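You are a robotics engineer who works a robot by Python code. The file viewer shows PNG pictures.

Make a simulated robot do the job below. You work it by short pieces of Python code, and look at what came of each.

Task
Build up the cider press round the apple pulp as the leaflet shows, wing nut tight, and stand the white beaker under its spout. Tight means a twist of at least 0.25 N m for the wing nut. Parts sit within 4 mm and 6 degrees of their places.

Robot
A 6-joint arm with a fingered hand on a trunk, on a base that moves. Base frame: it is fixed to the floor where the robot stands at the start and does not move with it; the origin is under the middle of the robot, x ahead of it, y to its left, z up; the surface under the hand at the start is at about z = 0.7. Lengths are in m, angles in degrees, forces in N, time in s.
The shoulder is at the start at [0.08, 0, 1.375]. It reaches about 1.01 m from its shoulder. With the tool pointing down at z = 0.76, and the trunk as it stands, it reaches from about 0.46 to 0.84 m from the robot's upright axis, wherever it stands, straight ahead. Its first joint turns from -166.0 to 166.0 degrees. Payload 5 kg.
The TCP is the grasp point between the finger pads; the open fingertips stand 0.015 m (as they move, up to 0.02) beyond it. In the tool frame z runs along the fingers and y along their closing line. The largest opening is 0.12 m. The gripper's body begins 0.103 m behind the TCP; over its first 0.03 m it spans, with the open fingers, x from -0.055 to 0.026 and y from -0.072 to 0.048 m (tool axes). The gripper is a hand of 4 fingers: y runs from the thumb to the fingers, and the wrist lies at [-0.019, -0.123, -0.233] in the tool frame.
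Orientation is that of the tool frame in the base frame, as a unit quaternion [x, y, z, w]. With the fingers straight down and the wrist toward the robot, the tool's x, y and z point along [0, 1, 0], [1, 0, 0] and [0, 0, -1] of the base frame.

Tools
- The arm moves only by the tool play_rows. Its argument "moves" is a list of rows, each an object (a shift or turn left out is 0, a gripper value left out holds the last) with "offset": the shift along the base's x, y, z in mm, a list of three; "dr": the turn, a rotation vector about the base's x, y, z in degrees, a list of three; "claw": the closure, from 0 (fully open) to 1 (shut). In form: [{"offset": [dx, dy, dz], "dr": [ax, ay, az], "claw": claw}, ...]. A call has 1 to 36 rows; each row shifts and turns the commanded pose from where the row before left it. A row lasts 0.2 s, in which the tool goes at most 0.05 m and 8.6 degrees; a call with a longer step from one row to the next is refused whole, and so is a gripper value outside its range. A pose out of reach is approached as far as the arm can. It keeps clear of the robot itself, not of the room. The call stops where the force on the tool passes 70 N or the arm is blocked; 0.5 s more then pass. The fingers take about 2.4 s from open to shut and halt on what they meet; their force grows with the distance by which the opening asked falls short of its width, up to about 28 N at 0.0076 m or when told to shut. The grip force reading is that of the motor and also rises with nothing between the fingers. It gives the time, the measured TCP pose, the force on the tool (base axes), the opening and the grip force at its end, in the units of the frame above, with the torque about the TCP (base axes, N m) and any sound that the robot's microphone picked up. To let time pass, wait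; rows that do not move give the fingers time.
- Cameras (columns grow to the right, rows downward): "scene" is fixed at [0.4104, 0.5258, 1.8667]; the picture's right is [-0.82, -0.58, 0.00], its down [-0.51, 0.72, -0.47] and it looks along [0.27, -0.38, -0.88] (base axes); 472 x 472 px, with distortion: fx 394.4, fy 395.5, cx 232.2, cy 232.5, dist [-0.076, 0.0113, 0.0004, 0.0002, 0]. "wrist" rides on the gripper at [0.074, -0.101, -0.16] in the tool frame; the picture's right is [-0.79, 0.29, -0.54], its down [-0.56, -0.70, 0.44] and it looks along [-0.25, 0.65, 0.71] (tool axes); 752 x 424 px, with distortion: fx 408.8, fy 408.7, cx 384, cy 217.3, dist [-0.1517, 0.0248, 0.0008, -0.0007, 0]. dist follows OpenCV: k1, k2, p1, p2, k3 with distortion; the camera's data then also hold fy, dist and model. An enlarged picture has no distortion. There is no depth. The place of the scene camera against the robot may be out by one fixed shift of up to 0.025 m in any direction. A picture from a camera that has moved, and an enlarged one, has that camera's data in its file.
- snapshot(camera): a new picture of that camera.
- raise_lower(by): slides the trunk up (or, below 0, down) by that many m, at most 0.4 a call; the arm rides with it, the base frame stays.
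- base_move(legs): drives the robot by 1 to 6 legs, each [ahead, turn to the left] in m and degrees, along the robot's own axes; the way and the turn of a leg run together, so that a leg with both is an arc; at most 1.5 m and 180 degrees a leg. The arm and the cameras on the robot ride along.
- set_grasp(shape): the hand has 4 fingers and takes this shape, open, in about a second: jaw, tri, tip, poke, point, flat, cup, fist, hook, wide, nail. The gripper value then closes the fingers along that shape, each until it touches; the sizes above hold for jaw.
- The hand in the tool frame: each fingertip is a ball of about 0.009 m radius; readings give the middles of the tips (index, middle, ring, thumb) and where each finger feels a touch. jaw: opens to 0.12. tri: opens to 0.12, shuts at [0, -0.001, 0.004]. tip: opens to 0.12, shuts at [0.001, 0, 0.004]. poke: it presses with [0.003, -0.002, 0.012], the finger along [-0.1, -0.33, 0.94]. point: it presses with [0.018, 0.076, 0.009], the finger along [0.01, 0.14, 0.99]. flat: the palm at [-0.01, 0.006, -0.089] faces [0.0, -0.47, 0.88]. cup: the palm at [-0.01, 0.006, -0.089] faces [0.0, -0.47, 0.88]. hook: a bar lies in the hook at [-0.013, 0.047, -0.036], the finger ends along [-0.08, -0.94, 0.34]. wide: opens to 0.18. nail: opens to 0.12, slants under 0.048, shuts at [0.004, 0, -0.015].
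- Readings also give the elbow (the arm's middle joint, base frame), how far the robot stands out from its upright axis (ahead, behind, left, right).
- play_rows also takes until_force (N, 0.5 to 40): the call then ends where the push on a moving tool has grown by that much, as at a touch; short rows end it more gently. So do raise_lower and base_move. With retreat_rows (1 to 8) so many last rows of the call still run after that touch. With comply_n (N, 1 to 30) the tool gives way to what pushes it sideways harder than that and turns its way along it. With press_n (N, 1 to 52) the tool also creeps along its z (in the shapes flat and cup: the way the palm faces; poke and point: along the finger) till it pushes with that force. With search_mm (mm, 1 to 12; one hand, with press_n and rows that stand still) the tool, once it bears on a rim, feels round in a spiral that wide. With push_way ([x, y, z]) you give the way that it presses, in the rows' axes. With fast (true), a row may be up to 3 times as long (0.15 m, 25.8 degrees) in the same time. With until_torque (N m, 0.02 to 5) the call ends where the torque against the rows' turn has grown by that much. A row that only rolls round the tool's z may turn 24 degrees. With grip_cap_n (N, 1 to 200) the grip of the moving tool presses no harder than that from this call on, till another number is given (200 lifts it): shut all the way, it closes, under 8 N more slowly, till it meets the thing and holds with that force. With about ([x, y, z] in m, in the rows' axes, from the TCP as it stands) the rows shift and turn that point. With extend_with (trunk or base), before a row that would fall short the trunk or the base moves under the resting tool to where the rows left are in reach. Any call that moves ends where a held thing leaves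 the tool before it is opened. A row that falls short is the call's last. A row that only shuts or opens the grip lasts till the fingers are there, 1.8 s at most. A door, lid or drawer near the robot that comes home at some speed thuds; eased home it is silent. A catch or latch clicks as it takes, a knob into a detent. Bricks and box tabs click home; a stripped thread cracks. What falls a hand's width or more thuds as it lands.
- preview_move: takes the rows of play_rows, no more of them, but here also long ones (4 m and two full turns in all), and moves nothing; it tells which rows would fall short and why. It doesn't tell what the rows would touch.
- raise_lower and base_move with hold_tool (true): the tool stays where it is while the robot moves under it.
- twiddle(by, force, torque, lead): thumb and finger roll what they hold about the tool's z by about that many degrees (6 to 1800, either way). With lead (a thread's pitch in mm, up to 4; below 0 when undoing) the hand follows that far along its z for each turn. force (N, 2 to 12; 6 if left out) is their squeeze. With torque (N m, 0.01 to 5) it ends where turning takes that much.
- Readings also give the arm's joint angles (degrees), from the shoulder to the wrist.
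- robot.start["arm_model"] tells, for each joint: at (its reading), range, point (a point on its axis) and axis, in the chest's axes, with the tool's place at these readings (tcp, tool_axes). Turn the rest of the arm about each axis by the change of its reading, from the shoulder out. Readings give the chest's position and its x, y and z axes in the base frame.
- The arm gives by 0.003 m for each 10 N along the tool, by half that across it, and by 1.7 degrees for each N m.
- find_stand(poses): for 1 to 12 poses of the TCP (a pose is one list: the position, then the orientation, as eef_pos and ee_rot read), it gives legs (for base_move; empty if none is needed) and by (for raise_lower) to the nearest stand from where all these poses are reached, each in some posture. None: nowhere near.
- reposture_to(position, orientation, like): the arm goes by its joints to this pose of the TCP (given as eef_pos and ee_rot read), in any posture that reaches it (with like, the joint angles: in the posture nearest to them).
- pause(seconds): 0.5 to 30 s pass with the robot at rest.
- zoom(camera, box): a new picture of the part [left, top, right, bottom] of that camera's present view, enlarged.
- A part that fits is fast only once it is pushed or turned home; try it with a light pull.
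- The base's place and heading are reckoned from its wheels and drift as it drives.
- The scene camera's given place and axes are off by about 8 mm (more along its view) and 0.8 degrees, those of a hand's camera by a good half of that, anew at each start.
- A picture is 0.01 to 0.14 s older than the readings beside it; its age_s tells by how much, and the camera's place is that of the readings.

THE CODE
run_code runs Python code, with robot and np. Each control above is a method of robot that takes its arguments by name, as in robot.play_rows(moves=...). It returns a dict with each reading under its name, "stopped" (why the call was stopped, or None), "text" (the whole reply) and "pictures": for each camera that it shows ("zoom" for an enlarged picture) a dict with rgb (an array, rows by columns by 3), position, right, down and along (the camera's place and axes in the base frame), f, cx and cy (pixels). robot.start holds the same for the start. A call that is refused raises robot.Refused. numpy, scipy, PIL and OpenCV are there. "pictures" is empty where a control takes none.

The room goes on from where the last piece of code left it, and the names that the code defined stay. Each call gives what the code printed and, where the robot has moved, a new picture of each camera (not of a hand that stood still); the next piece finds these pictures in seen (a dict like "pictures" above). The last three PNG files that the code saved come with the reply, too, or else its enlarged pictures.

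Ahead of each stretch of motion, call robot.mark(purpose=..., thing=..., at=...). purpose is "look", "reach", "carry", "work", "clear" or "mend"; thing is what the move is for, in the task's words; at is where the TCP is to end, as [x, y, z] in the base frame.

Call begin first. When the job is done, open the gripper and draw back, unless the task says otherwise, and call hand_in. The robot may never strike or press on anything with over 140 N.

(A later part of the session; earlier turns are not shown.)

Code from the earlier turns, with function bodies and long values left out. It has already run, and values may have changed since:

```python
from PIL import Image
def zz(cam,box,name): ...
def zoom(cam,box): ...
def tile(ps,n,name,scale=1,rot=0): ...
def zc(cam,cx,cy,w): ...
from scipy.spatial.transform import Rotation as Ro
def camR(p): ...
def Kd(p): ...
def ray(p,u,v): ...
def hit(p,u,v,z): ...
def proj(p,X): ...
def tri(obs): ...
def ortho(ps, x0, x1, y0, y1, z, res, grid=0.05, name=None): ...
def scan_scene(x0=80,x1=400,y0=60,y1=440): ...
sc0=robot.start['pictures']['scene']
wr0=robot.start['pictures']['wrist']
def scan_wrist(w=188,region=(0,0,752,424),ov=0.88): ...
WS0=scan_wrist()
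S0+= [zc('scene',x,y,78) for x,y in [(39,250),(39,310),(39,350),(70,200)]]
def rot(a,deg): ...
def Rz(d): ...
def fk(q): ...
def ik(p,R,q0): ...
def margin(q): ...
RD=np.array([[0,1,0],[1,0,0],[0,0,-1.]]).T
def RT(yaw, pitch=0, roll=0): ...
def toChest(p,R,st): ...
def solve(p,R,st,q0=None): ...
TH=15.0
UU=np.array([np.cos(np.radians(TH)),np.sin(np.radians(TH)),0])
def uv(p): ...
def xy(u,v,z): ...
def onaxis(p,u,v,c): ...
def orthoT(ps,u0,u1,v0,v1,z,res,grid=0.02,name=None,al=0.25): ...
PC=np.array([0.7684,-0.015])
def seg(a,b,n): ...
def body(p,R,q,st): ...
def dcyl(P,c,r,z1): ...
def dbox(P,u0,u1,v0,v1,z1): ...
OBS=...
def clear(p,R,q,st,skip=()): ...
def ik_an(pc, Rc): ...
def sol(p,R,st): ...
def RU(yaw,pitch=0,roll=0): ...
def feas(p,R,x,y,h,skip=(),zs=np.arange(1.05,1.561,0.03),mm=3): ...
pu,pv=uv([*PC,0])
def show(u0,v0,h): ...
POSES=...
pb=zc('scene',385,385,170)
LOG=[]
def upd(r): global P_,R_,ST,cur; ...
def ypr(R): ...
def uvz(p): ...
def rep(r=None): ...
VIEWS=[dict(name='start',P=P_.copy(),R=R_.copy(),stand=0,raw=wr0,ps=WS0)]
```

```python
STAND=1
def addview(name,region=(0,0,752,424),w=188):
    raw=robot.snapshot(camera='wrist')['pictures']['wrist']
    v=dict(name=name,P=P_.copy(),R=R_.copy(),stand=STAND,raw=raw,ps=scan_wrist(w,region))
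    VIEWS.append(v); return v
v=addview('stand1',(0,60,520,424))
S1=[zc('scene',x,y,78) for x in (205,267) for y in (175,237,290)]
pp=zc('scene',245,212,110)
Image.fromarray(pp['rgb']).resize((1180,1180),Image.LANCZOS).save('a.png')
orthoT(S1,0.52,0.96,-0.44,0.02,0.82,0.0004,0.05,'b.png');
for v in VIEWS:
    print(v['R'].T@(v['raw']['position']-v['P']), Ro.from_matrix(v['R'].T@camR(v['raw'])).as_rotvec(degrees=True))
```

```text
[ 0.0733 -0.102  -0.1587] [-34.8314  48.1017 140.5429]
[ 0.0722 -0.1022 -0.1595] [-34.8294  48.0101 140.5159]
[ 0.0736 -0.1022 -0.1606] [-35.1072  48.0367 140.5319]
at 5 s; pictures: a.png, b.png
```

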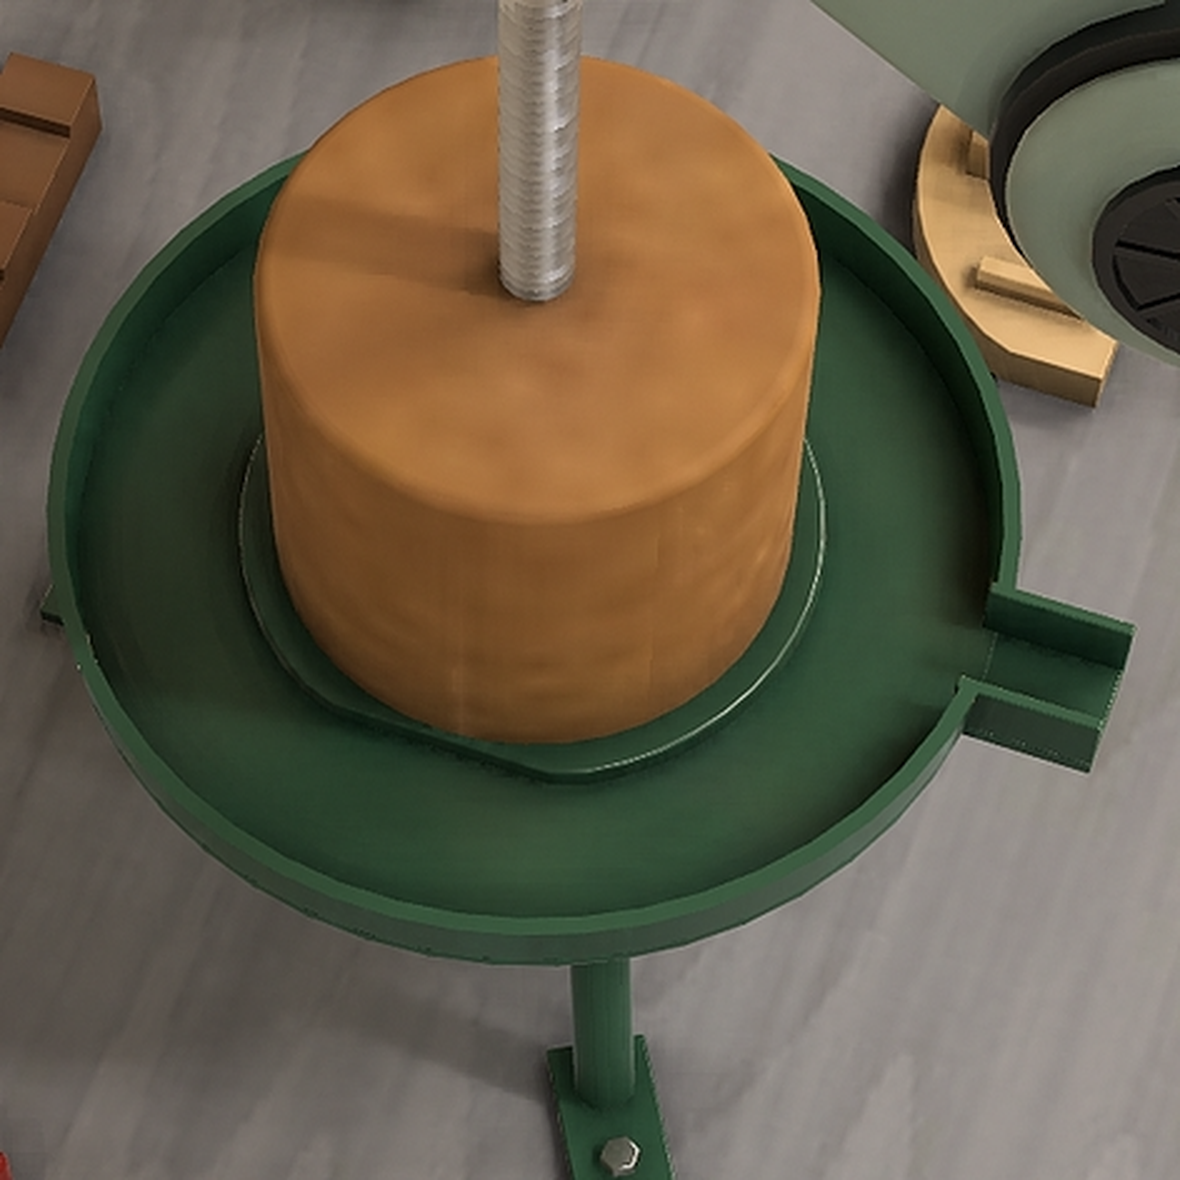

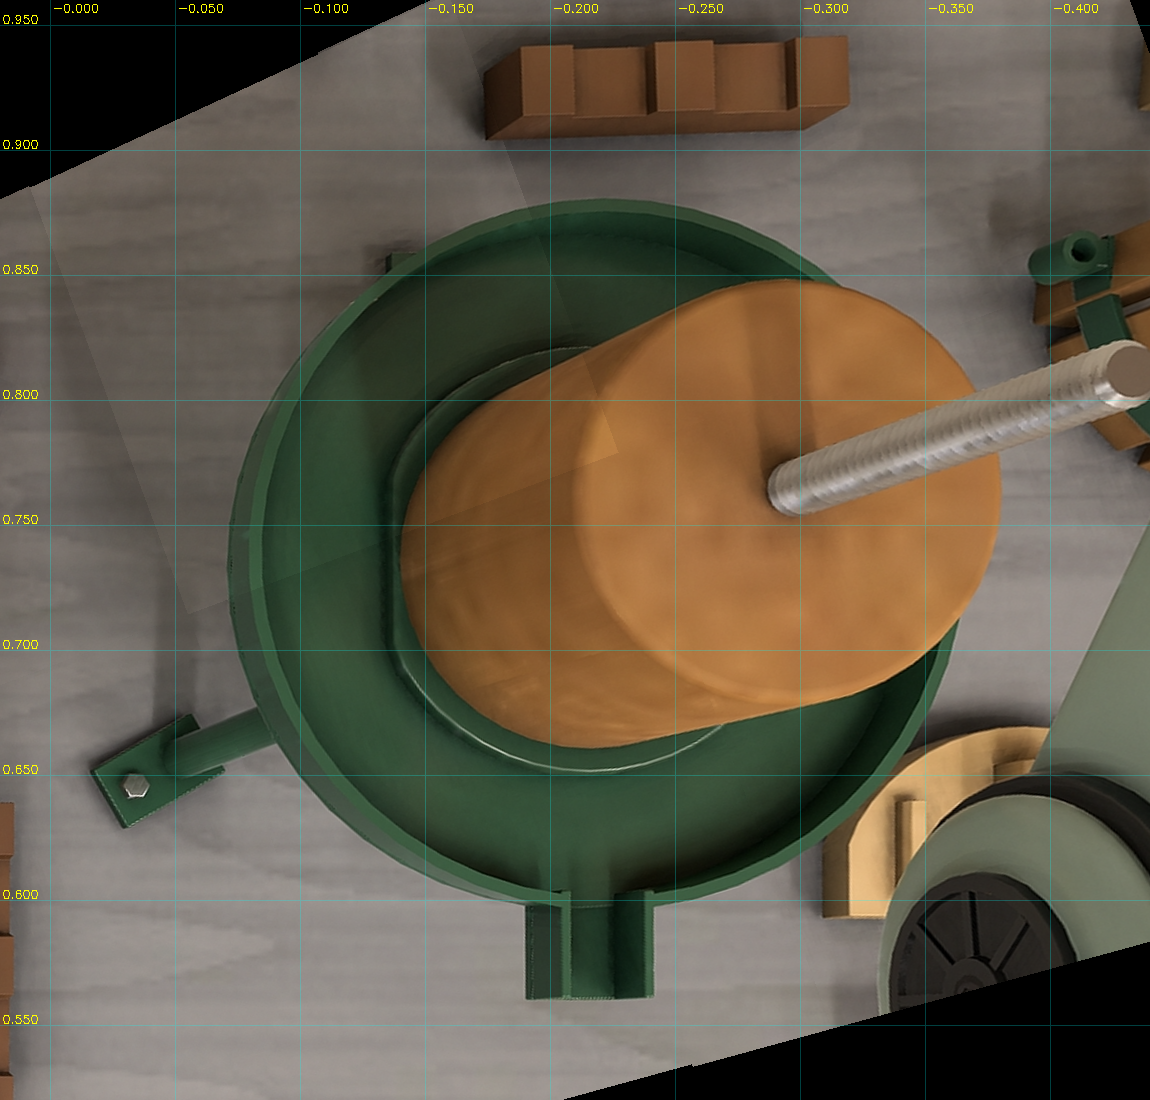

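```python
src=r'''
import numpy as np, cv2
from scipy.spatial.transform import Rotation as Ro
from scipy.optimize import least_squares
from scipy.ndimage import map_coordinates, gaussian_filter1d
from PIL import Image
# ---------- primitives (object frame) ----------
def _rz(d):
    a=np.radians(d);c,s=np.cos(a),np.sin(a); return np.array([[c,-s,0],[s,c,0],[0,0,1.]])
def Box(x0,x1,y0,y1,z0,z1,ang=0,e='tbv',n=(5,5,3)):
    return dict(k='box',lo=np.array([min(x0,x1),min(y0,y1),z0]),hi=np.array([max(x0,x1),max(y0,y1),z1]),R=_rz(ang),e=e,n=n)
def Cyl(x,y,r,z0,z1,ri=0,e='tbs',n=24,a0=0,a1=360):
    return dict(k='cyl',c=np.array([x,y]),r=r,ri=ri,z0=z0,z1=z1,e=e,n=n,a0=a0,a1=a1)
def Arc(x,y,r,z,a0=0,a1=360,n=24): return dict(k='arc',c=np.array([x,y]),r=r,z=z,a0=a0,a1=a1,n=n)
def Line(a,b,n=5): return dict(k='line',a=np.array(a,float),b=np.array(b,float),n=n)
def _line(a,b,n):
    s=(np.arange(n)+0.5)/n*0.86+0.07; a=np.asarray(a,float);b=np.asarray(b,float); d=b-a
    return a+s[:,None]*d, np.tile(d/(np.linalg.norm(d)+1e-12),(n,1))
def _arc(c,r,z,a0,a1,n):
    a=np.radians(a0+(a1-a0)*(np.arange(n)+0.5)/n);cs,sn=np.cos(a),np.sin(a)
    return np.stack([c[0]+r*cs,c[1]+r*sn,np.full(n,z)],1),np.stack([-sn,cs,0*cs],1)
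def samples(prims,cam):
    P=[];T=[]
    for p in prims:
        L=[]
        if p['k']=='box':
            lo,hi=p['lo'],p['hi'];nx,ny,nz=p['n']
            for ch,z in (('t',hi[2]),('b',lo[2])):
                if ch in p['e']:
                    if nx: L+=[_line([lo[0],y,z],[hi[0],y,z],nx) for y in (lo[1],hi[1])]
                    if ny: L+=[_line([x,lo[1],z],[x,hi[1],z],ny) for x in (lo[0],hi[0])]
            if 'v' in p['e'] and nz: L+=[_line([x,y,lo[2]],[x,y,hi[2]],nz) for x in (lo[0],hi[0]) for y in (lo[1],hi[1])]
            L=[(a@p['R'].T,b@p['R'].T) for a,b in L]
        elif p['k']=='cyl':
            if 't' in p['e']: L.append(_arc(p['c'],p['r'],p['z1'],p['a0'],p['a1'],p['n']))
            if 'i' in p['e']: L.append(_arc(p['c'],p['ri'],p['z1'],p['a0'],p['a1'],p['n']))
            if 'j' in p['e']: L.append(_arc(p['c'],p['ri'],p['z0'],p['a0'],p['a1'],p['n']))
            if 'b' in p['e']: L.append(_arc(p['c'],p['r'],p['z0'],p['a0'],p['a1'],p['n']))
            if 's' in p['e']:
                d=cam[:2]-p['c'];D=np.linalg.norm(d);a=np.arctan2(d[1],d[0]);b=np.arccos(min(p['r']/D,1))
                for s in (a+b,a-b):
                    q=p['c']+p['r']*np.array([np.cos(s),np.sin(s)]); L.append(_line([*q,p['z0']],[*q,p['z1']],max(3,p['n']//4)))
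        elif p['k']=='arc': L.append(_arc(p['c'],p['r'],p['z'],p['a0'],p['a1'],p['n']))
        else: L.append(_line(p['a'],p['b'],p['n']))
        for a,b in L: P.append(a);T.append(b)
    if not P: return np.zeros((0,3)),np.zeros((0,3))
    return np.vstack(P),np.vstack(T)
def occluded(prims,X,cam,eps=0.0003,skip=0.0008):
    D=cam-X;L=np.linalg.norm(D,axis=1);D=D/L[:,None];occ=np.zeros(len(X),bool)
    with np.errstate(all='ignore'):
      for p in prims:
        if p['k']=='box':
            o=X@p['R'];d=D@p['R'];t1=(p['lo']+eps-o)/d;t2=(p['hi']-eps-o)/d
            a=np.minimum(t1,t2).max(1);b=np.maximum(t1,t2).min(1); occ|=(b>np.maximum(a,skip))&(a<L)
        elif p['k']=='cyl':
            o=X[:,:2]-p['c'];d=D[:,:2];A=(d*d).sum(1)+1e-12;B=(o*d).sum(1);C=(o*o).sum(1)
            t1=(p['z0']+eps-X[:,2])/D[:,2];t2=(p['z1']-eps-X[:,2])/D[:,2];za=np.maximum(np.minimum(t1,t2),skip);zb=np.minimum(np.maximum(t1,t2),L)
            q=B*B-A*(C-(p['r']-eps)**2);s=np.sqrt(np.maximum(q,0));a=np.maximum((-B-s)/A,za);b=np.minimum((-B+s)/A,zb)
            iv=[(a,b,q>0)]
            if p['ri']>0:
                q2=B*B-A*(C-(p['ri']+eps)**2);s2=np.sqrt(np.maximum(q2,0));ia=(-B-s2)/A;ib=(-B+s2)/A
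                iv=[(a,np.minimum(b,ia),q>0),(np.maximum(a,ib),b,q>0)]
            for a,b,m in iv:
                m=m&(b>a)
                if p['a1']-p['a0']<360:
                    mm=np.zeros(len(X),bool)
                    for f in (0.02,0.5,0.98):
                        w=o+d*(a+(b-a)*f)[:,None];an=(np.degrees(np.arctan2(w[:,1],w[:,0]))-p['a0'])%360; mm|=an<p['a1']-p['a0']
                    m&=mm
                occ|=m
    return occ
# ---------- tiles ----------
def tile_lookup(ps,xn,m=14):
    best=np.full(len(xn),-1);sc=np.full(len(xn),-1e9)
    for i,p in enumerate(ps):
        H,W=p['rgb'].shape[:2];u=xn[:,0]*p['f']+p['cx'];v=xn[:,1]*p['f']+p['cy']
        d=np.minimum(np.minimum(u,W-1-u),np.minimum(v,H-1-v));s=np.where(d>m,np.minimum(d,40)+p['f']*0.02+d*0.01,-1e9)
        k=s>sc;best[k]=i;sc[k]=s[k]
    return best
def find_edges(ps,xn,nn,rng,thr=2.0):
    # xn: normalised image points, nn: unit normals, rng: search range (normalised units, per point)
    idx=tile_lookup(ps,xn);off=np.full(len(xn),np.nan);st=np.zeros(len(xn))
    for i in np.unique(idx[idx>=0]):
        p=ps[i];k=np.where(idx==i)[0];f=p['f']
        if 'fl' not in p: p['fl']=cv2.GaussianBlur(p['rgb'],(0,0),0.8)
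        c=xn[k]*f+[p['cx'],p['cy']];n=nn[k];t=np.stack([-n[:,1],n[:,0]],1);r=np.maximum(rng[k]*f,2.0)
        S=int(np.ceil(r.max()))+4;s=np.arange(-S,S+.01,0.5);w=np.arange(-4,4.1,2)
        G=c[:,None,None,:]+s[None,:,None,None]*n[:,None,None,:]+w[None,None,:,None]*t[:,None,None,:]
        G=G.reshape(len(k),-1,2).astype(np.float32)
        I=cv2.remap(p['fl'].astype(np.float32),G[...,0],G[...,1],cv2.INTER_LINEAR,borderMode=cv2.BORDER_REPLICATE).reshape(len(k),len(s),len(w),3)
        I=np.sqrt(I+4)*16
        g=gaussian_filter1d(I,2.0,axis=1,order=1)*2
        gm=g.mean(2);M=np.linalg.norm(gm,axis=2);M=np.maximum(M-0.8*np.linalg.norm(g.std(2),axis=2),0)
        pk=np.zeros_like(M,bool);pk[:,1:-1]=(M[:,1:-1]>=M[:,:-2])&(M[:,1:-1]>M[:,2:])
        sc=np.where(pk&(np.abs(s)[None]<=r[:,None])&(M>thr),np.sqrt(M)*np.exp(-0.5*(s[None]/(r[:,None]*0.8))**2),0)
        j=sc.argmax(1);ar=np.arange(len(k));ok=sc[ar,j]>0;j=np.clip(j,1,len(s)-2)
        a,b,cc=M[ar,j-1],M[ar,j],M[ar,j+1];dl=np.clip(0.5*(a-cc)/(a-2*b+cc-1e-9),-1,1)
        off[k[ok]]=((s[j]+0.5*dl)/f)[ok];st[k]=b
    return off,st
def render(ps,xc,half,size=600):
    # virtual undistorted picture round normalised point xc
    g=(np.arange(size)+0.5)/size*2*half-half;X,Y=np.meshgrid(xc[0]+g,xc[1]+g);xn=np.stack([X.ravel(),Y.ravel()],1)
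    idx=tile_lookup(ps,xn,1).reshape(size,size);out=np.zeros((size,size,3),np.uint8)
    for i in np.unique(idx[idx>=0]):
        p=ps[i];im=cv2.remap(p['rgb'],(X*p['f']+p['cx']).astype(np.float32),(Y*p['f']+p['cy']).astype(np.float32),cv2.INTER_CUBIC);out[idx==i]=im[idx==i]
    return out
'''
open('ef.py','w').write(src); exec(src)
# world = table-aligned frame (u,v,z)
TW=Rz(-TH)
def se3(x): return Ro.from_rotvec(x[3:6]).as_matrix(),np.array(x[:3])
G={'sc':np.zeros(6),'he':np.zeros(6),'st0':np.zeros(3),'st1':np.zeros(3)}
SIG={'sc':np.r_[[0.02]*3,[0.014]*3],'he':np.r_[[0.004]*3,[0.008]*3],'st0':np.array([1e-4,1e-4,1e-4]),'st1':np.array([.01,.01,.015])}
MU={k:v.copy() for k,v in G.items()}
PIV=np.array([0.738,-0.213,0])
def standT(g,s):
    x=g['st%d'%s]; R=_rz(np.degrees(x[2])); return R,PIV-R@PIV+np.array([x[0],x[1],0])
def campose(g,v):
    p=v['raw']; R=TW@camR(p); t=TW@np.array(p['position'])
    if v.get('scene'):
        dR,dt=se3(g['sc']); return R@dR,t+dt
    dR,dt=se3(g['he']); t=t+R@dt; R=R@dR
    Rs,ts=standT(g,v['stand']); R=Rs@R; t=Rs@t+ts
    k='v_'+v['name']
    if k in g:
        dR,dt=se3(g[k]); R=dR@R; t=t+dt
    return R,t
def regview(v):
    k='v_'+v['name']; G[k]=np.zeros(6); MU[k]=np.zeros(6); SIG[k]=np.r_[[0.0007]*3,[0.0018]*3]
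for v in VIEWS: regview(v)
SV0=dict(name='s0',scene=True,raw=sc0,ps=S0); SV1=dict(name='s1',scene=True,raw=sc0,ps=S1)
def setp(k,val,sig): G[k]=np.array(val,float); MU[k]=G[k].copy(); SIG[k]=np.array(sig,float)*np.ones(len(val))
OBJ={}
def flatpose(k,zk='tab'):
    return lambda g:(_rz(np.degrees(g[k][2])),np.array([g[k][0],g[k][1],g[zk][0]]))
setp('tab',[0.70],0.01)
setp('blk',[0.07,0.015,0.036,0.030,0.0125,0.0475],0.003)
def m_block(g):
    l,w,h,hn,a,b=g['blk']
    return [Box(-l,l,-w,w,0,hn,e='b',n=(10,3,0)),Box(-l,-b,-w,w,hn,h,e='t',n=(3,3,0)),Box(b,l,-w,w,hn,h,e='t',n=(3,3,0)),Box(-a,a,-w,w,hn,h,e='t',n=(3,3,0))]+\
      [Line([s*a,t*w,hn],[s*b,t*w,hn],3) for s in(1,-1) for t in(1,-1)]+[Line([s*l,t*w,0],[s*l,t*w,h],3) for s in(1,-1) for t in(1,-1)]
for n,(u_,v_,a) in dict(B1=(0.5645,0.138,-84.2),B2=(0.5775,-0.0015,0),B3=(0.5405,-0.4845,-86.7),B4=(0.962,-0.307,-88.2),B5=(1.0455,-0.350,-89.6),B6=(1.06,-0.152,0)).items():
    setp(n,[u_,v_,np.radians(a)],[.02,.02,.2]); OBJ[n]=dict(m=m_block,pose=flatpose(n),keys=['blk',n,'tab'])
def objpts(g,o,cam):
    R,t=o['pose'](g); P,T=samples(o['m'](g),R.T@(cam-t)); return P@R.T+t,T@R.T
def visible(g,name,X,cam,occl):
    occ=np.zeros(len(X),bool)
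    for n in occl:
        o=OBJ[n]; R,t=o['pose'](g); occ|=occluded(o['m'](g),(X-t)@R,R.T@(cam-t))
    return ~occ
def tonorm(R,t,X):
    c=(X-t)@R; return c[:,:2]/c[:,2:3],c[:,2]
def overlay(v,names,center,halfm,size=600,g=None,occl=None,col=(0,255,0),dots=True):
    g=g or G; R,t=campose(g,v); xc,d=tonorm(R,t,np.array([center],float)); half=halfm/d[0]
    im=render(v['ps'],xc[0],half,size)
    for n in names:
        X,T=objpts(g,OBJ[n],t); m=visible(g,n,X,t,occl or names)
        a,_=tonorm(R,t,X[m]-T[m]*0.0012); b,_=tonorm(R,t,X[m]+T[m]*0.0012)
        for p,q in zip(a,b):
            p=((p-xc[0]+half)/(2*half)*size-0.5)*16; q=((q-xc[0]+half)/(2*half)*size-0.5)*16
            if np.abs(np.r_[p,q]).max()<1e6: cv2.line(im,tuple(np.round(p).astype(int)),tuple(np.round(q).astype(int)),col,1,cv2.LINE_AA,4)
    v['last']=(xc[0],half,size)
    return im
ims=[overlay(SV0,['B1','B2'],[0.57,0.08,0.72],0.14),overlay(SV0,['B4','B5','B6'],[1.03,-0.26,0.72],0.15),overlay(VIEWS[2],['B4','B5','B6'],[1.03,-0.26,0.72],0.17)]
tile(ims,3,'a.png')
```

```text
at 5 s; pictures: a.png
```

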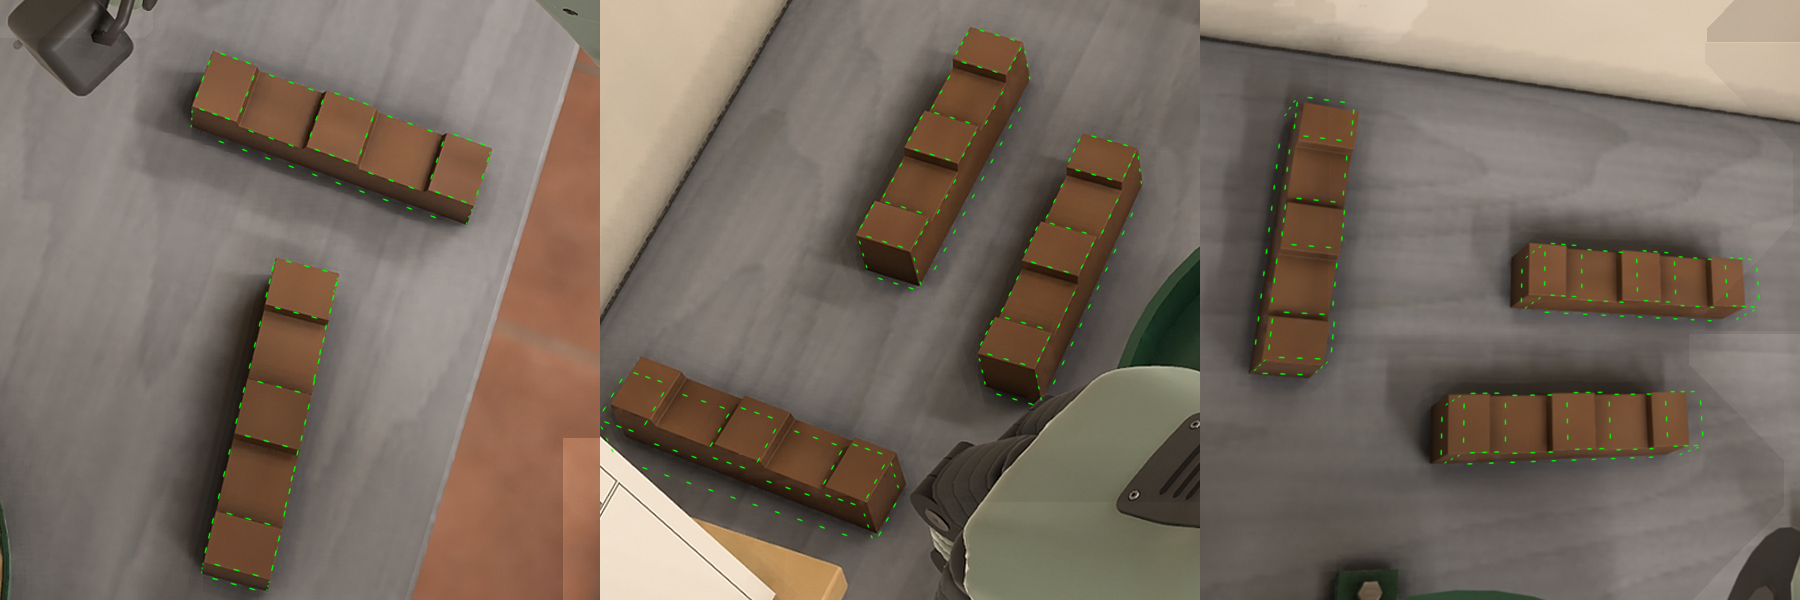

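```python
def vkeys(v):
    if v.get('scene'): return ['sc']
    return ['he','st%d'%v['stand'],'v_'+v['name']]
def assoc(v,n,rng,occl=None,thr=2.0,g=None):
    g=g or G; R,t=campose(g,v); X,T=objpts(g,OBJ[n],t)
    m=visible(g,n,X,t,occl or [n]); xn,d=tonorm(R,t,X); m&=d>0.03
    x2,_=tonorm(R,t,X+T*0.001); tt=x2-xn; L=np.linalg.norm(tt,axis=1); m&=L*d>0.0003
    if 'mask' in v: m&=v['mask'](xn)
    k=np.where(m)[0]
    if len(k)==0: return None
    nn=np.stack([-tt[k,1],tt[k,0]],1)/L[k,None]
    off,st=find_edges(v['ps'],xn[k],nn,rng/d[k],thr)
    ok=~np.isnan(off); k=k[ok]
    if len(k)<3: return None
    return dict(v=v,n=n,k=k,nn=nn[ok],x=xn[k]+nn[ok]*off[ok,None],w=np.clip(st[ok]/8,0.3,1),d=d[k],keys=vkeys(v)+OBJ[n]['keys'],tot=int(m.sum()))
def resid(g,a):
    if 'fn' in a: return a['fn'](g)
    R,t=campose(g,a['v']); X,_=objpts(g,OBJ[a['n']],t); xn,d=tonorm(R,t,X[a['k']])
    return ((xn-a['x'])*a['nn']).sum(1)*a['d']
def solveGN(A,free,c,iters=3,sig=0.0008):
    global COV
    ix={};n=0
    for k in free: ix[k]=n; n+=len(G[k])
    for it in range(iters):
        H=np.zeros((n,n));b=np.zeros(n)
        for a in A:
            r=resid(G,a); ks=[k for k in dict.fromkeys(a['keys']) if k in ix]; cols=[];J=[]
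            for k in ks:
                for j in range(len(G[k])):
                    if SIG[k][j]<1e-6: continue
                    g=dict(G); g[k]=G[k].copy(); g[k][j]+=1e-5; J.append((resid(g,a)-r)/1e-5); cols.append(ix[k]+j)
            if not cols: continue
            J=np.array(J).T; cc=a.get('c',c); w=a['w']/(1+(r/cc)**2)**(1 if 'c' in a else 2)/a.get('sig',sig)**2
            H[np.ix_(cols,cols)]+=J.T@(J*w[:,None]); b[cols]+=J.T@(w*r)
        for k in free:
            s=slice(ix[k],ix[k]+len(G[k])); H[s,s]+=np.diag(1/SIG[k]**2); b[s]+=(G[k]-MU[k])/SIG[k]**2
        dx=-np.linalg.solve(H,b)
        for k in free: G[k]=G[k]+dx[ix[k]:ix[k]+len(G[k])]
    C=np.sqrt(np.diag(np.linalg.inv(H))); COV={k:C[ix[k]:ix[k]+len(G[k])] for k in free}
def fit(obs,free,rngs=(0.004,0.003,0.002,0.0012),extra=(),verbose=True,thr=2.0,iters=3):
    for rg in rngs:
        A=[assoc(o[0],o[1],rg,o[2] if len(o)>2 else None,thr) for o in obs]; A=[a for a in A if a]
        solveGN(A+list(extra),free,rg*0.7,iters)
    if verbose:
        print(' '.join('%s/%s:%d/%d,%.2f'%(a['v']['name'],a['n'],len(a['k']),a['tot'],1e3*np.median(np.abs(resid(G,a)))) for a in A))
        for k in free:
            if not k.startswith('v_') or verbose>1: print('  ',k,G[k],'+-',np.round(COV[k]*1e3,1))
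    return A
# press: origin on the axis at table level, x = away from the spout
setp('press',[0.738,-0.2134,0.0],[.01,.01,.05])
setp('prd',[0.395,0.0075,0.010,0.245,0.0755,0.135,0.140,0.135,0.113,0.085,0.122,0.177,0.019,0.015],0.006)
def m_press(g,bare=True):
    zs,rt,rs,zp,rp,zr,ro,ri,zb,rb,zbo,ls,ws,wi=g['prd']
    L=[Arc(0,0,rt,zs,n=20),Cyl(0,0,rs,zp,zs-0.003,e='s',n=48),Cyl(0,0,ro,zb,zr,ri=ri,e='tib',n=60),Cyl(0,0,ro-0.001,zb,zb+0.004,e=''),
       Box(-ls,-ro,wi,ws,zb,zr,e='t',n=(5,0,0)),Box(-ls,-ro,-ws,-wi,zb,zr,e='t',n=(5,0,0)),Line([-ls,ws,zb],[-ro,ws,zb]),Line([-ls,-ws,zb],[-ro,-ws,zb]),Line([-ls,-ws,zb],[-ls,ws,zb]),Line([-ls,ws,zb],[-ls,ws,zr],3),Line([-ls,-ws,zb],[-ls,-ws,zr],3)]
    L+=[Cyl(0,0,rp,zbo,zp-0.004,e='s' if bare else '',n=40)]
    if bare: L+=[Arc(0,0,rb,zbo,-60,60,16),Arc(0,0,rb,zbo,120,240,16),Arc(0,0,rp-0.001,zp-0.002,n=40)]
    return L
OBJ['press']=dict(m=m_press,pose=flatpose('press'),keys=['press','prd','tab'])
# basket half: origin on the axis at its bottom, wall toward -x
setp('bkd',[0.16,0.086,0.097,0.012,21.0,0.077,0.095,0.002,0.029,0.107,0.012,0.008,0.0045,0.144,0.043,0.02],[.004,.003,.003,.002,2,.002,.002,1e-7,.003,.003,.003,.002,.002,.006,.006,.005])
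def m_half(g):
    h,ri,ro,w,da,ei,eo,e0,e1,yv,xv,re,rh,z1,z0,eh=g['bkd']; L=[]
    for i in range(-3,4): L.append(Box(-ro,-ri,-w,w,0,h,ang=i*da,e='tbv',n=(2,3,4)))
    for s in (1,-1):
        L.append(Box(-e1,-e0,s*ei,s*eo,0,h,e='tbv',n=(4,3,6)))
        for z in (z1,z0): L.append(Cyl(-xv,s*yv,re,z-eh,z,ri=rh,e='tibs',n=16))
    for z in (z1,z0): L.append(Cyl(0,0,ro+0.003,z-0.018,z-0.002,ri=ro,e='',a0=100,a1=260))
    return L
setp('A',[0.742,0.281,np.radians(-2.9)],[.02,.02,.2]); setp('B',[0.876,-0.577,np.radians(-5.5)],[.02,.02,.2])
for n in 'AB': OBJ[n]=dict(m=m_half,pose=flatpose(n),keys=['bkd',n,'tab'])
G['blk'][2:4]=[0.031,0.026]; MU['blk']=G['blk'].copy(); G['B6'][:2]=[1.059,-0.158]
fit([(SV0,b) for b in ['B1','B2','B3','B4','B5','B6']],['blk','B1','B2','B3','B4','B5','B6'])
ims=[overlay(SV0,['A'],[0.69,0.28,0.8],0.12),overlay(SV0,['B'],[0.83,-0.58,0.78],0.14),overlay(SV1,['press'],[0.73,-0.21,0.9],0.2)]
tile(ims,3,'a.png')
```

```text
s0/B1:61/61,0.07 s0/B2:65/65,0.07 s0/B3:69/70,0.14 s0/B4:69/70,0.09 s0/B5:69/70,0.08 s0/B6:70/70,0.12
   blk [0.0708 0.0151 0.0299 0.0248 0.0127 0.0481] +- [0.1 0.1 0.4 0.4 0.2 0.2]
   B1 [ 0.5643  0.1366 -1.4699] +- [0.1 0.2 3.1]
   B2 [ 0.5777 -0.0034 -0.0033] +- [0.2 0.2 3.2]
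   B3 [ 0.5431 -0.4891 -1.5018] +- [0.1 0.4 2.7]
   B4 [ 0.9638 -0.3101 -1.539 ] +- [0.2 0.3 2.9]
   B5 [ 1.0484 -0.3533 -1.5657] +- [0.2 0.3 3. ]
   B6 [ 1.0608 -0.1614 -0.0505] +- [0.2 0.2 3.1]
at 5 s; pictures: a.png
```

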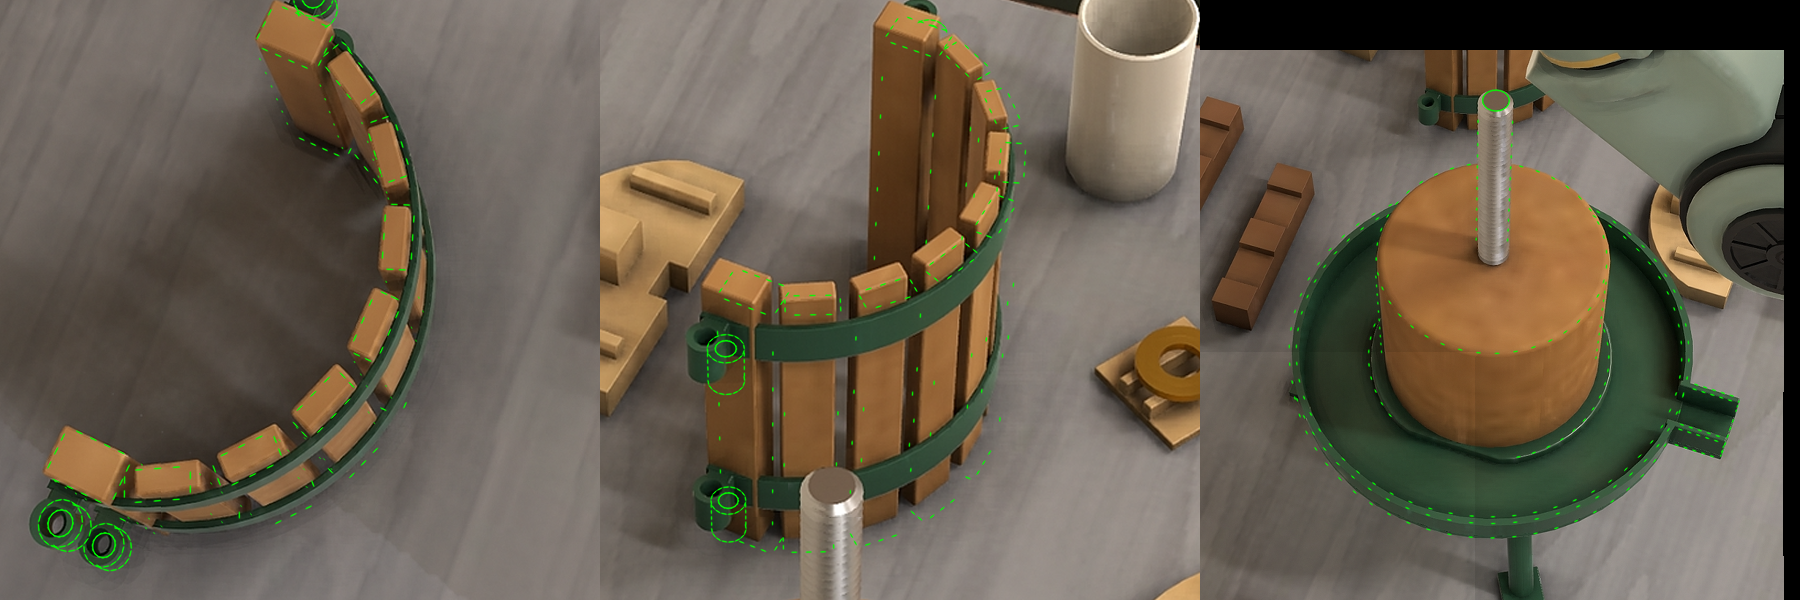

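```python
G['B'][:2]=[0.884,-0.574]; G['A'][:2]=[0.7425,0.283]
fit([(SV0,'A'),(SV0,'B')],['A','B'],rngs=(0.006,0.005,0.004,0.003))
fit([(SV0,'A'),(SV0,'B')],['A','B','bkd'],rngs=(0.003,0.002,0.0015))
fit([(SV1,'press')],['press','prd'],rngs=(0.003,0.002,0.0015))
# leaflet features
sift=cv2.SIFT_create(4000,contrastThreshold=0.03)
def planeview(v,O,a,b,W,H,res):
    R,t=campose(G,v); I,J=np.meshgrid(np.arange(int(W/res)),np.arange(int(H/res)))
    X=O+I.reshape(-1,1)*res*a+J.reshape(-1,1)*res*b; xn,d=tonorm(R,t,X); xn[d<0.01]=99
    idx=tile_lookup(v['ps'],xn,1).reshape(I.shape); out=np.zeros(I.shape+(3,),np.uint8); xn=xn.reshape(I.shape+(2,))
    for i in np.unique(idx[idx>=0]):
        p=v['ps'][i]; im=cv2.remap(p['rgb'],(xn[...,0]*p['f']+p['cx']).astype(np.float32),(xn[...,1]*p['f']+p['cy']).astype(np.float32),cv2.INTER_CUBIC); out[idx==i]=im[idx==i]
    return out,xn
LO=np.array([1.1237,0.385,1.0834]); La=np.array([0,-1.,0]); Lb=np.array([0.9734-1.1237,0,0.8213-1.0834]); Lb/=np.linalg.norm(Lb)
def leaffeat(v):
    im,xn=planeview(v,LO,La,Lb,0.43,0.31,0.0005); k,d=sift.detectAndCompute(cv2.cvtColor(im,cv2.COLOR_RGB2GRAY),None)
    pt=np.array([q.pt for q in k]); x=np.stack([map_coordinates(xn[...,i],[pt[:,1],pt[:,0]],order=1) for i in (0,1)],1)
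    return pt,d,x,im
setp('leaf',[0,0,0],[.03,.1,.1])
def leafmatch(v1,v2,nmax=120):
    p1,d1,x1,_=v1.setdefault('lf',leaffeat(v1)); p2,d2,x2,_=v2.setdefault('lf',leaffeat(v2))
    m=[a for a,b in cv2.BFMatcher().knnMatch(d1,d2,k=2) if a.distance<0.7*b.distance and np.linalg.norm(p1[a.queryIdx]-p2[a.trainIdx])<90]
    i=np.array([a.queryIdx for a in m]); j=np.array([a.trainIdx for a in m])
    Hm,inl=cv2.findHomography(p1[i],p2[j],cv2.RANSAC,1.0); inl=np.where(inl.ravel())[0]; print(v1['name'],v2['name'],len(inl))
    inl=np.random.RandomState(0).permutation(inl)[:nmax]
    a=np.c_[x1[i[inl]],np.ones(len(inl))]; b=np.c_[x2[j[inl]],np.ones(len(inl))]
    def fn(g):
        n0=np.cross(La,Lb); n=n0+g['leaf'][1]*La+g['leaf'][2]*Lb; O=LO+0.2*La+0.15*Lb+g['leaf'][0]*n0; out=[]
        for v,x in ((v1,a),(v2,b)):
            R,t=campose(g,v); r=x@R.T; out.append(t+r*(((O-t)@n)/(r@n))[:,None])
        d=out[0]-out[1]; return np.r_[d@La,d@Lb]
    return dict(fn=fn,w=np.ones(2*len(inl)),keys=vkeys(v1)+vkeys(v2)+['leaf'],c=0.002,sig=0.0008)
LM=[leafmatch(SV0,VIEWS[0]),leafmatch(SV0,VIEWS[1]),leafmatch(SV0,VIEWS[2]),leafmatch(VIEWS[0],VIEWS[1])]
Image.fromarray(VIEWS[1]['lf'][3]).save('b.png')
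CAL=['sc','he','st1','leaf']+['v_'+v['name'] for v in VIEWS]
solveGN(LM,CAL,0.002,8); print([1e3*np.median(np.abs(resid(G,a))) for a in LM]); print({k:G[k] for k in CAL})
ims=[overlay(SV0,['A'],[0.69,0.28,0.8],0.12),overlay(SV0,['B'],[0.83,-0.58,0.78],0.14),overlay(VIEWS[1],['A'],[0.69,0.28,0.8],0.14),overlay(VIEWS[2],['B4','B5','B6'],[1.03,-0.26,0.72],0.17),overlay(VIEWS[1],['B4','B5','B6'],[1.03,-0.26,0.72],0.17),overlay(VIEWS[1],['press'],[0.73,-0.21,0.9],0.2)]
tile(ims,3,'a.png')
```

```text
s0/A:224/244,0.81 s0/B:260/287,0.96
   A [ 0.743   0.2804 -0.07  ] +- [0.1 0.1 1.1]
   B [ 0.8839 -0.5818 -0.1127] +- [0.1 0.1 1.3]
s0/A:201/240,0.60 s0/B:247/293,0.44
   A [ 0.7426  0.2802 -0.0662] +- [0.3 0.1 1.3]
   B [ 0.8838 -0.582  -0.1109] +- [0.3 0.4 1.6]
   bkd [ 0.1608  0.0862  0.0963  0.0126 20.4646  0.0787  0.096   0.002   0.0287  0.1075  0.0113  0.0088  0.0045  0.1429  0.0419  0.0195] +- [ 0.5  0.2  0.3  0.2 64.5  0.3  0.3  0.   0.3  0.2  0.3  0.1  0.1  0.5  0.6  0.5]
s1/press:239/285,0.24
   press [ 0.7365 -0.2132  0.0008] +- [0.6 1.7 1.7]
   prd [0.3954 0.0084 0.0103 0.2454 0.0758 0.1361 0.1389 0.136  0.1116 0.0849 0.1212 0.1756 0.0182 0.0145] +- [2.1 0.3 0.3 2.5 0.2 2.8 0.4 0.4 2.9 0.3 2.9 0.5 0.3 0.3]
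s0 start 472
s0 raised 469
s0 stand1 269
start raised 937
[np.float64(0.07199730358190667), np.float64(0.07027649484361696), np.float64(0.06765595639068953), np.float64(0.05155140930847502)]
{'sc': array([-0.0046, -0.0089, -0.0072, -0.0032, -0.0095,  0.0005]), 'he': array([-0.0002, -0.0006, -0.0001,  0.0019,  0.003 ,  0.0016]), 'st1': array([ 0.0018, -0.0029,  0.0008]), 'leaf': array([-0.0056, -0.003 ,  0.0017]), 'v_start': array([-0.0002, -0.0002,  0.0001, -0.0006,  0.0005, -0.0003]), 'v_raised': array([ 0.0002,  0.0003,  0.0001,  0.0003, -0.0006,  0.0002]), 'v_stand1': array([ 0.    , -0.    , -0.0001,  0.0002, -0.0001,  0.    ])}
at 5 s; pictures: b.png, a.png
```

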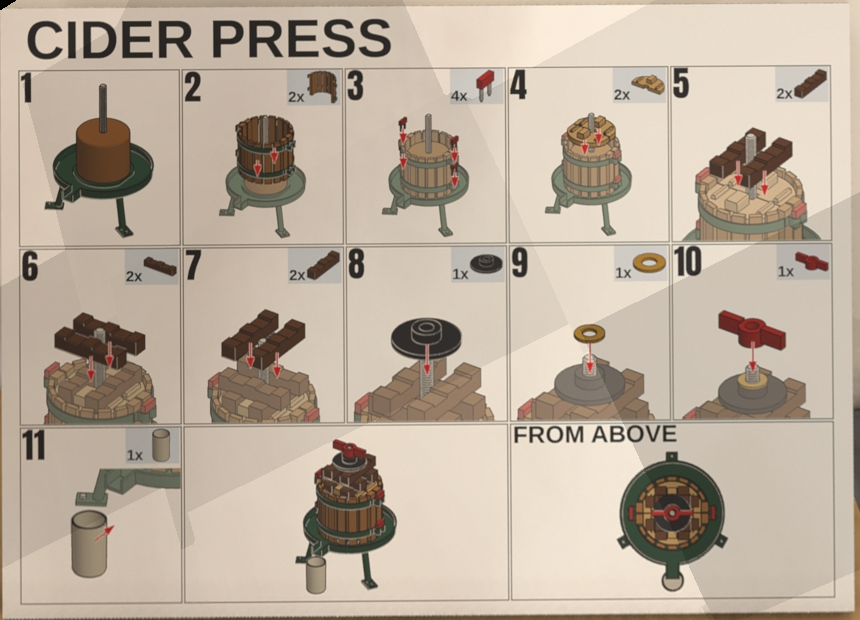

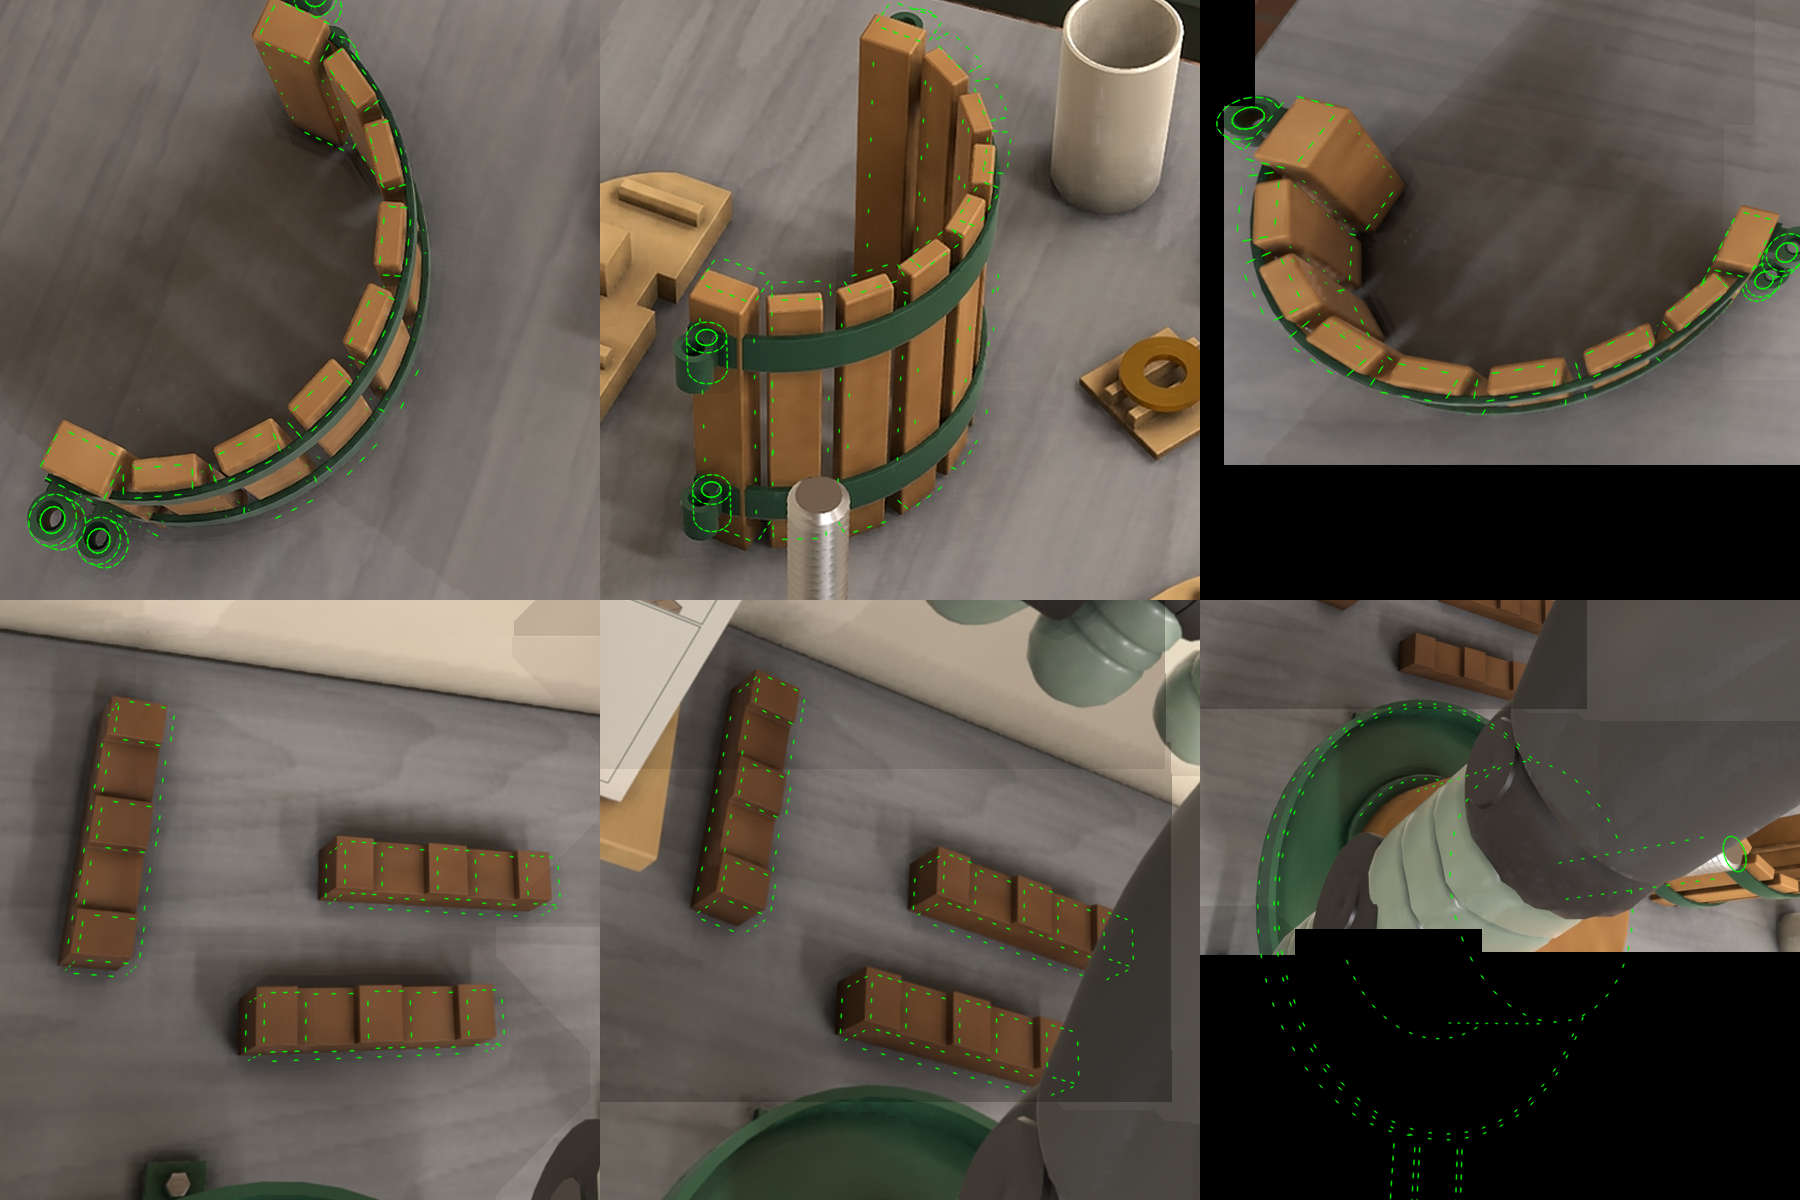

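```python
def polymask(poly):
    K,d=Kd(wr0); pn=cv2.undistortPointsIter(np.array(poly,float)[:,None],K,d,None,None,(3,50,1e-9))[:,0].astype(np.float32)
    return lambda xn: np.array([cv2.pointPolygonTest(pn,(float(a),float(b)),False)<0 for a,b in xn])
OPENMASK=polymask([(395,200),(440,150),(510,105),(580,100),(752,170),(752,424),(665,424),(612,330),(470,424),(340,424),(350,390),(410,350),(430,315),(460,262),(420,240)])
for v in VIEWS: v['mask']=OPENMASK
scs=G['sc'].copy(); G['sc']=np.zeros(6)
setp('bkd',[0.1608,0.0862,0.0965,0.012,20.0,0.078,0.096,0.002,0.029,0.1078,0.0125,0.008,0.0045,0.1429,0.0419,0.0195],[.004,.003,.003,.002,1e-7,.002,.002,1e-7,.003,.003,.003,.002,.002,.006,.006,.005])
G['A'][:]=[0.7435,0.281,-0.05]
fit([(SV0,'A'),(SV0,'B')],['A','B'],rngs=(0.003,0.003,0.002))
fit([(SV0,'A'),(SV0,'B')],['A','B','bkd'],rngs=(0.002,0.002,0.0015))
ims=[overlay(SV0,['A'],[0.69,0.28,0.8],0.12),overlay(SV0,['B'],[0.83,-0.58,0.78],0.14)]
BL=['B1','B2','B3','B4','B5','B6']
SOBS=[(SV0,n) for n in BL+['A','B']]+[(SV1,'press')]
SA=[assoc(v,n,0.0012) for v,n in SOBS]
G['sc']=scs
OK_=['tab','blk','bkd','prd','press','A','B']+BL
solveGN(SA+LM,OK_,0.005,5)
WOBS=[(VIEWS[0],'A'),(VIEWS[1],'A'),(VIEWS[0],'press'),(VIEWS[1],'press'),(VIEWS[2],'press')]+[(v,b) for v in VIEWS for b in ('B4','B5','B6')]
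A=fit(WOBS,CAL+OK_,rngs=(0.004,0.003,0.002,0.0012),extra=SA+LM)
ims+=[overlay(VIEWS[1],['A'],[0.69,0.28,0.8],0.14),overlay(VIEWS[2],['B4','B5','B6'],[1.03,-0.26,0.72],0.17),overlay(VIEWS[0],['A'],[0.72,0.2,0.8],0.07),overlay(VIEWS[0],['press'],[0.735,-0.21,1.05],0.07)]
tile(ims,3,'a.png')
```

```text
s0/A:223/246,0.45 s0/B:265/291,0.58
   A [ 0.7435  0.28   -0.0559] +- [0.1 0.1 1.1]
   B [ 0.8841 -0.5822 -0.1069] +- [0.1 0.1 1.2]
s0/A:214/242,0.40 s0/B:265/292,0.36
   A [ 0.7431  0.2798 -0.0545] +- [0.2 0.1 1. ]
   B [ 0.8841 -0.5821 -0.1013] +- [0.2 0.4 1.3]
   bkd [ 0.1607  0.0863  0.0963  0.0119 20.      0.079   0.0961  0.002   0.028   0.1081  0.0107  0.0086  0.0045  0.1433  0.0424  0.0195] +- [0.4 0.2 0.2 0.1 0.  0.3 0.2 0.  0.2 0.2 0.2 0.1 0.1 0.5 0.6 0.5]
start/A:156/256,0.30 raised/A:205/239,0.21 start/press:69/195,0.13 raised/press:69/195,0.12 stand1/press:28/282,0.12 start/B4:27/28,0.11 start/B5:25/25,0.17 start/B6:67/67,0.09 raised/B4:53/53,0.12 raised/B5:54/54,0.12 raised/B6:70/70,0.10 stand1/B4:66/70,0.11 stand1/B5:70/70,0.07 stand1/B6:67/70,0.12
   sc [-0.0047 -0.0109 -0.0053 -0.0066 -0.0086  0.002 ] +- [3.8 3.6 4.3 0.6 2.8 5.3]
   he [ 0.0009  0.0004  0.     -0.0003  0.0003  0.0037] +- [3.4 3.4 3.5 3.4 2.9 4.3]
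   st1 [ 0.0022 -0.0036 -0.0003] +- [2.1 1.8 2.2]
   leaf [-0.0053 -0.0031  0.0037] +- [4.  5.3 1.7]
   tab [0.6993] +- [4.5]
   blk [0.0702 0.015  0.0295 0.0245 0.0126 0.0476] +- [0.3 0.1 0.2 0.3 0.1 0.2]
   bkd [ 0.1595  0.0854  0.0953  0.0119 20.      0.0776  0.0953  0.002   0.0276  0.1084  0.0107  0.0084  0.0046  0.1449  0.0445  0.0199] +- [0.8 0.4 0.4 0.1 0.  0.4 0.4 0.  0.2 0.5 0.1 0.1 0.1 0.8 0.6 0.5]
   prd [0.3975 0.0099 0.0099 0.2504 0.0745 0.1402 0.1382 0.1332 0.1212 0.0842 0.1289 0.1725 0.0177 0.0142] +- [1.8 0.2 0.1 1.2 0.3 1.  0.6 0.6 1.  0.4 1.2 0.8 0.3 0.3]
   press [ 0.7354 -0.2061  0.0034] +- [3.7 3.5 6.2]
   A [ 0.7435  0.2791 -0.0527] +- [3.5 3.4 6. ]
   B [ 0.8837 -0.5729 -0.101 ] +- [5.2 4.5 6.1]
   B1 [ 0.5666  0.1377 -1.4677] +- [3.3 3.3 6.7]
   B2 [ 0.5801 -0.0012 -0.0031] +- [3.3 3.3 6.8]
   B3 [ 0.5467 -0.4803 -1.4996] +- [4.7 4.1 6.5]
   B4 [ 0.9642 -0.3047 -1.5396] +- [4.2 4.1 6.2]
   B5 [ 1.0482 -0.3474 -1.5673] +- [4.4 4.4 6.2]
   B6 [ 1.0609 -0.1576 -0.0498] +- [3.9 4.1 6.2]
at 5 s; pictures: a.png
```

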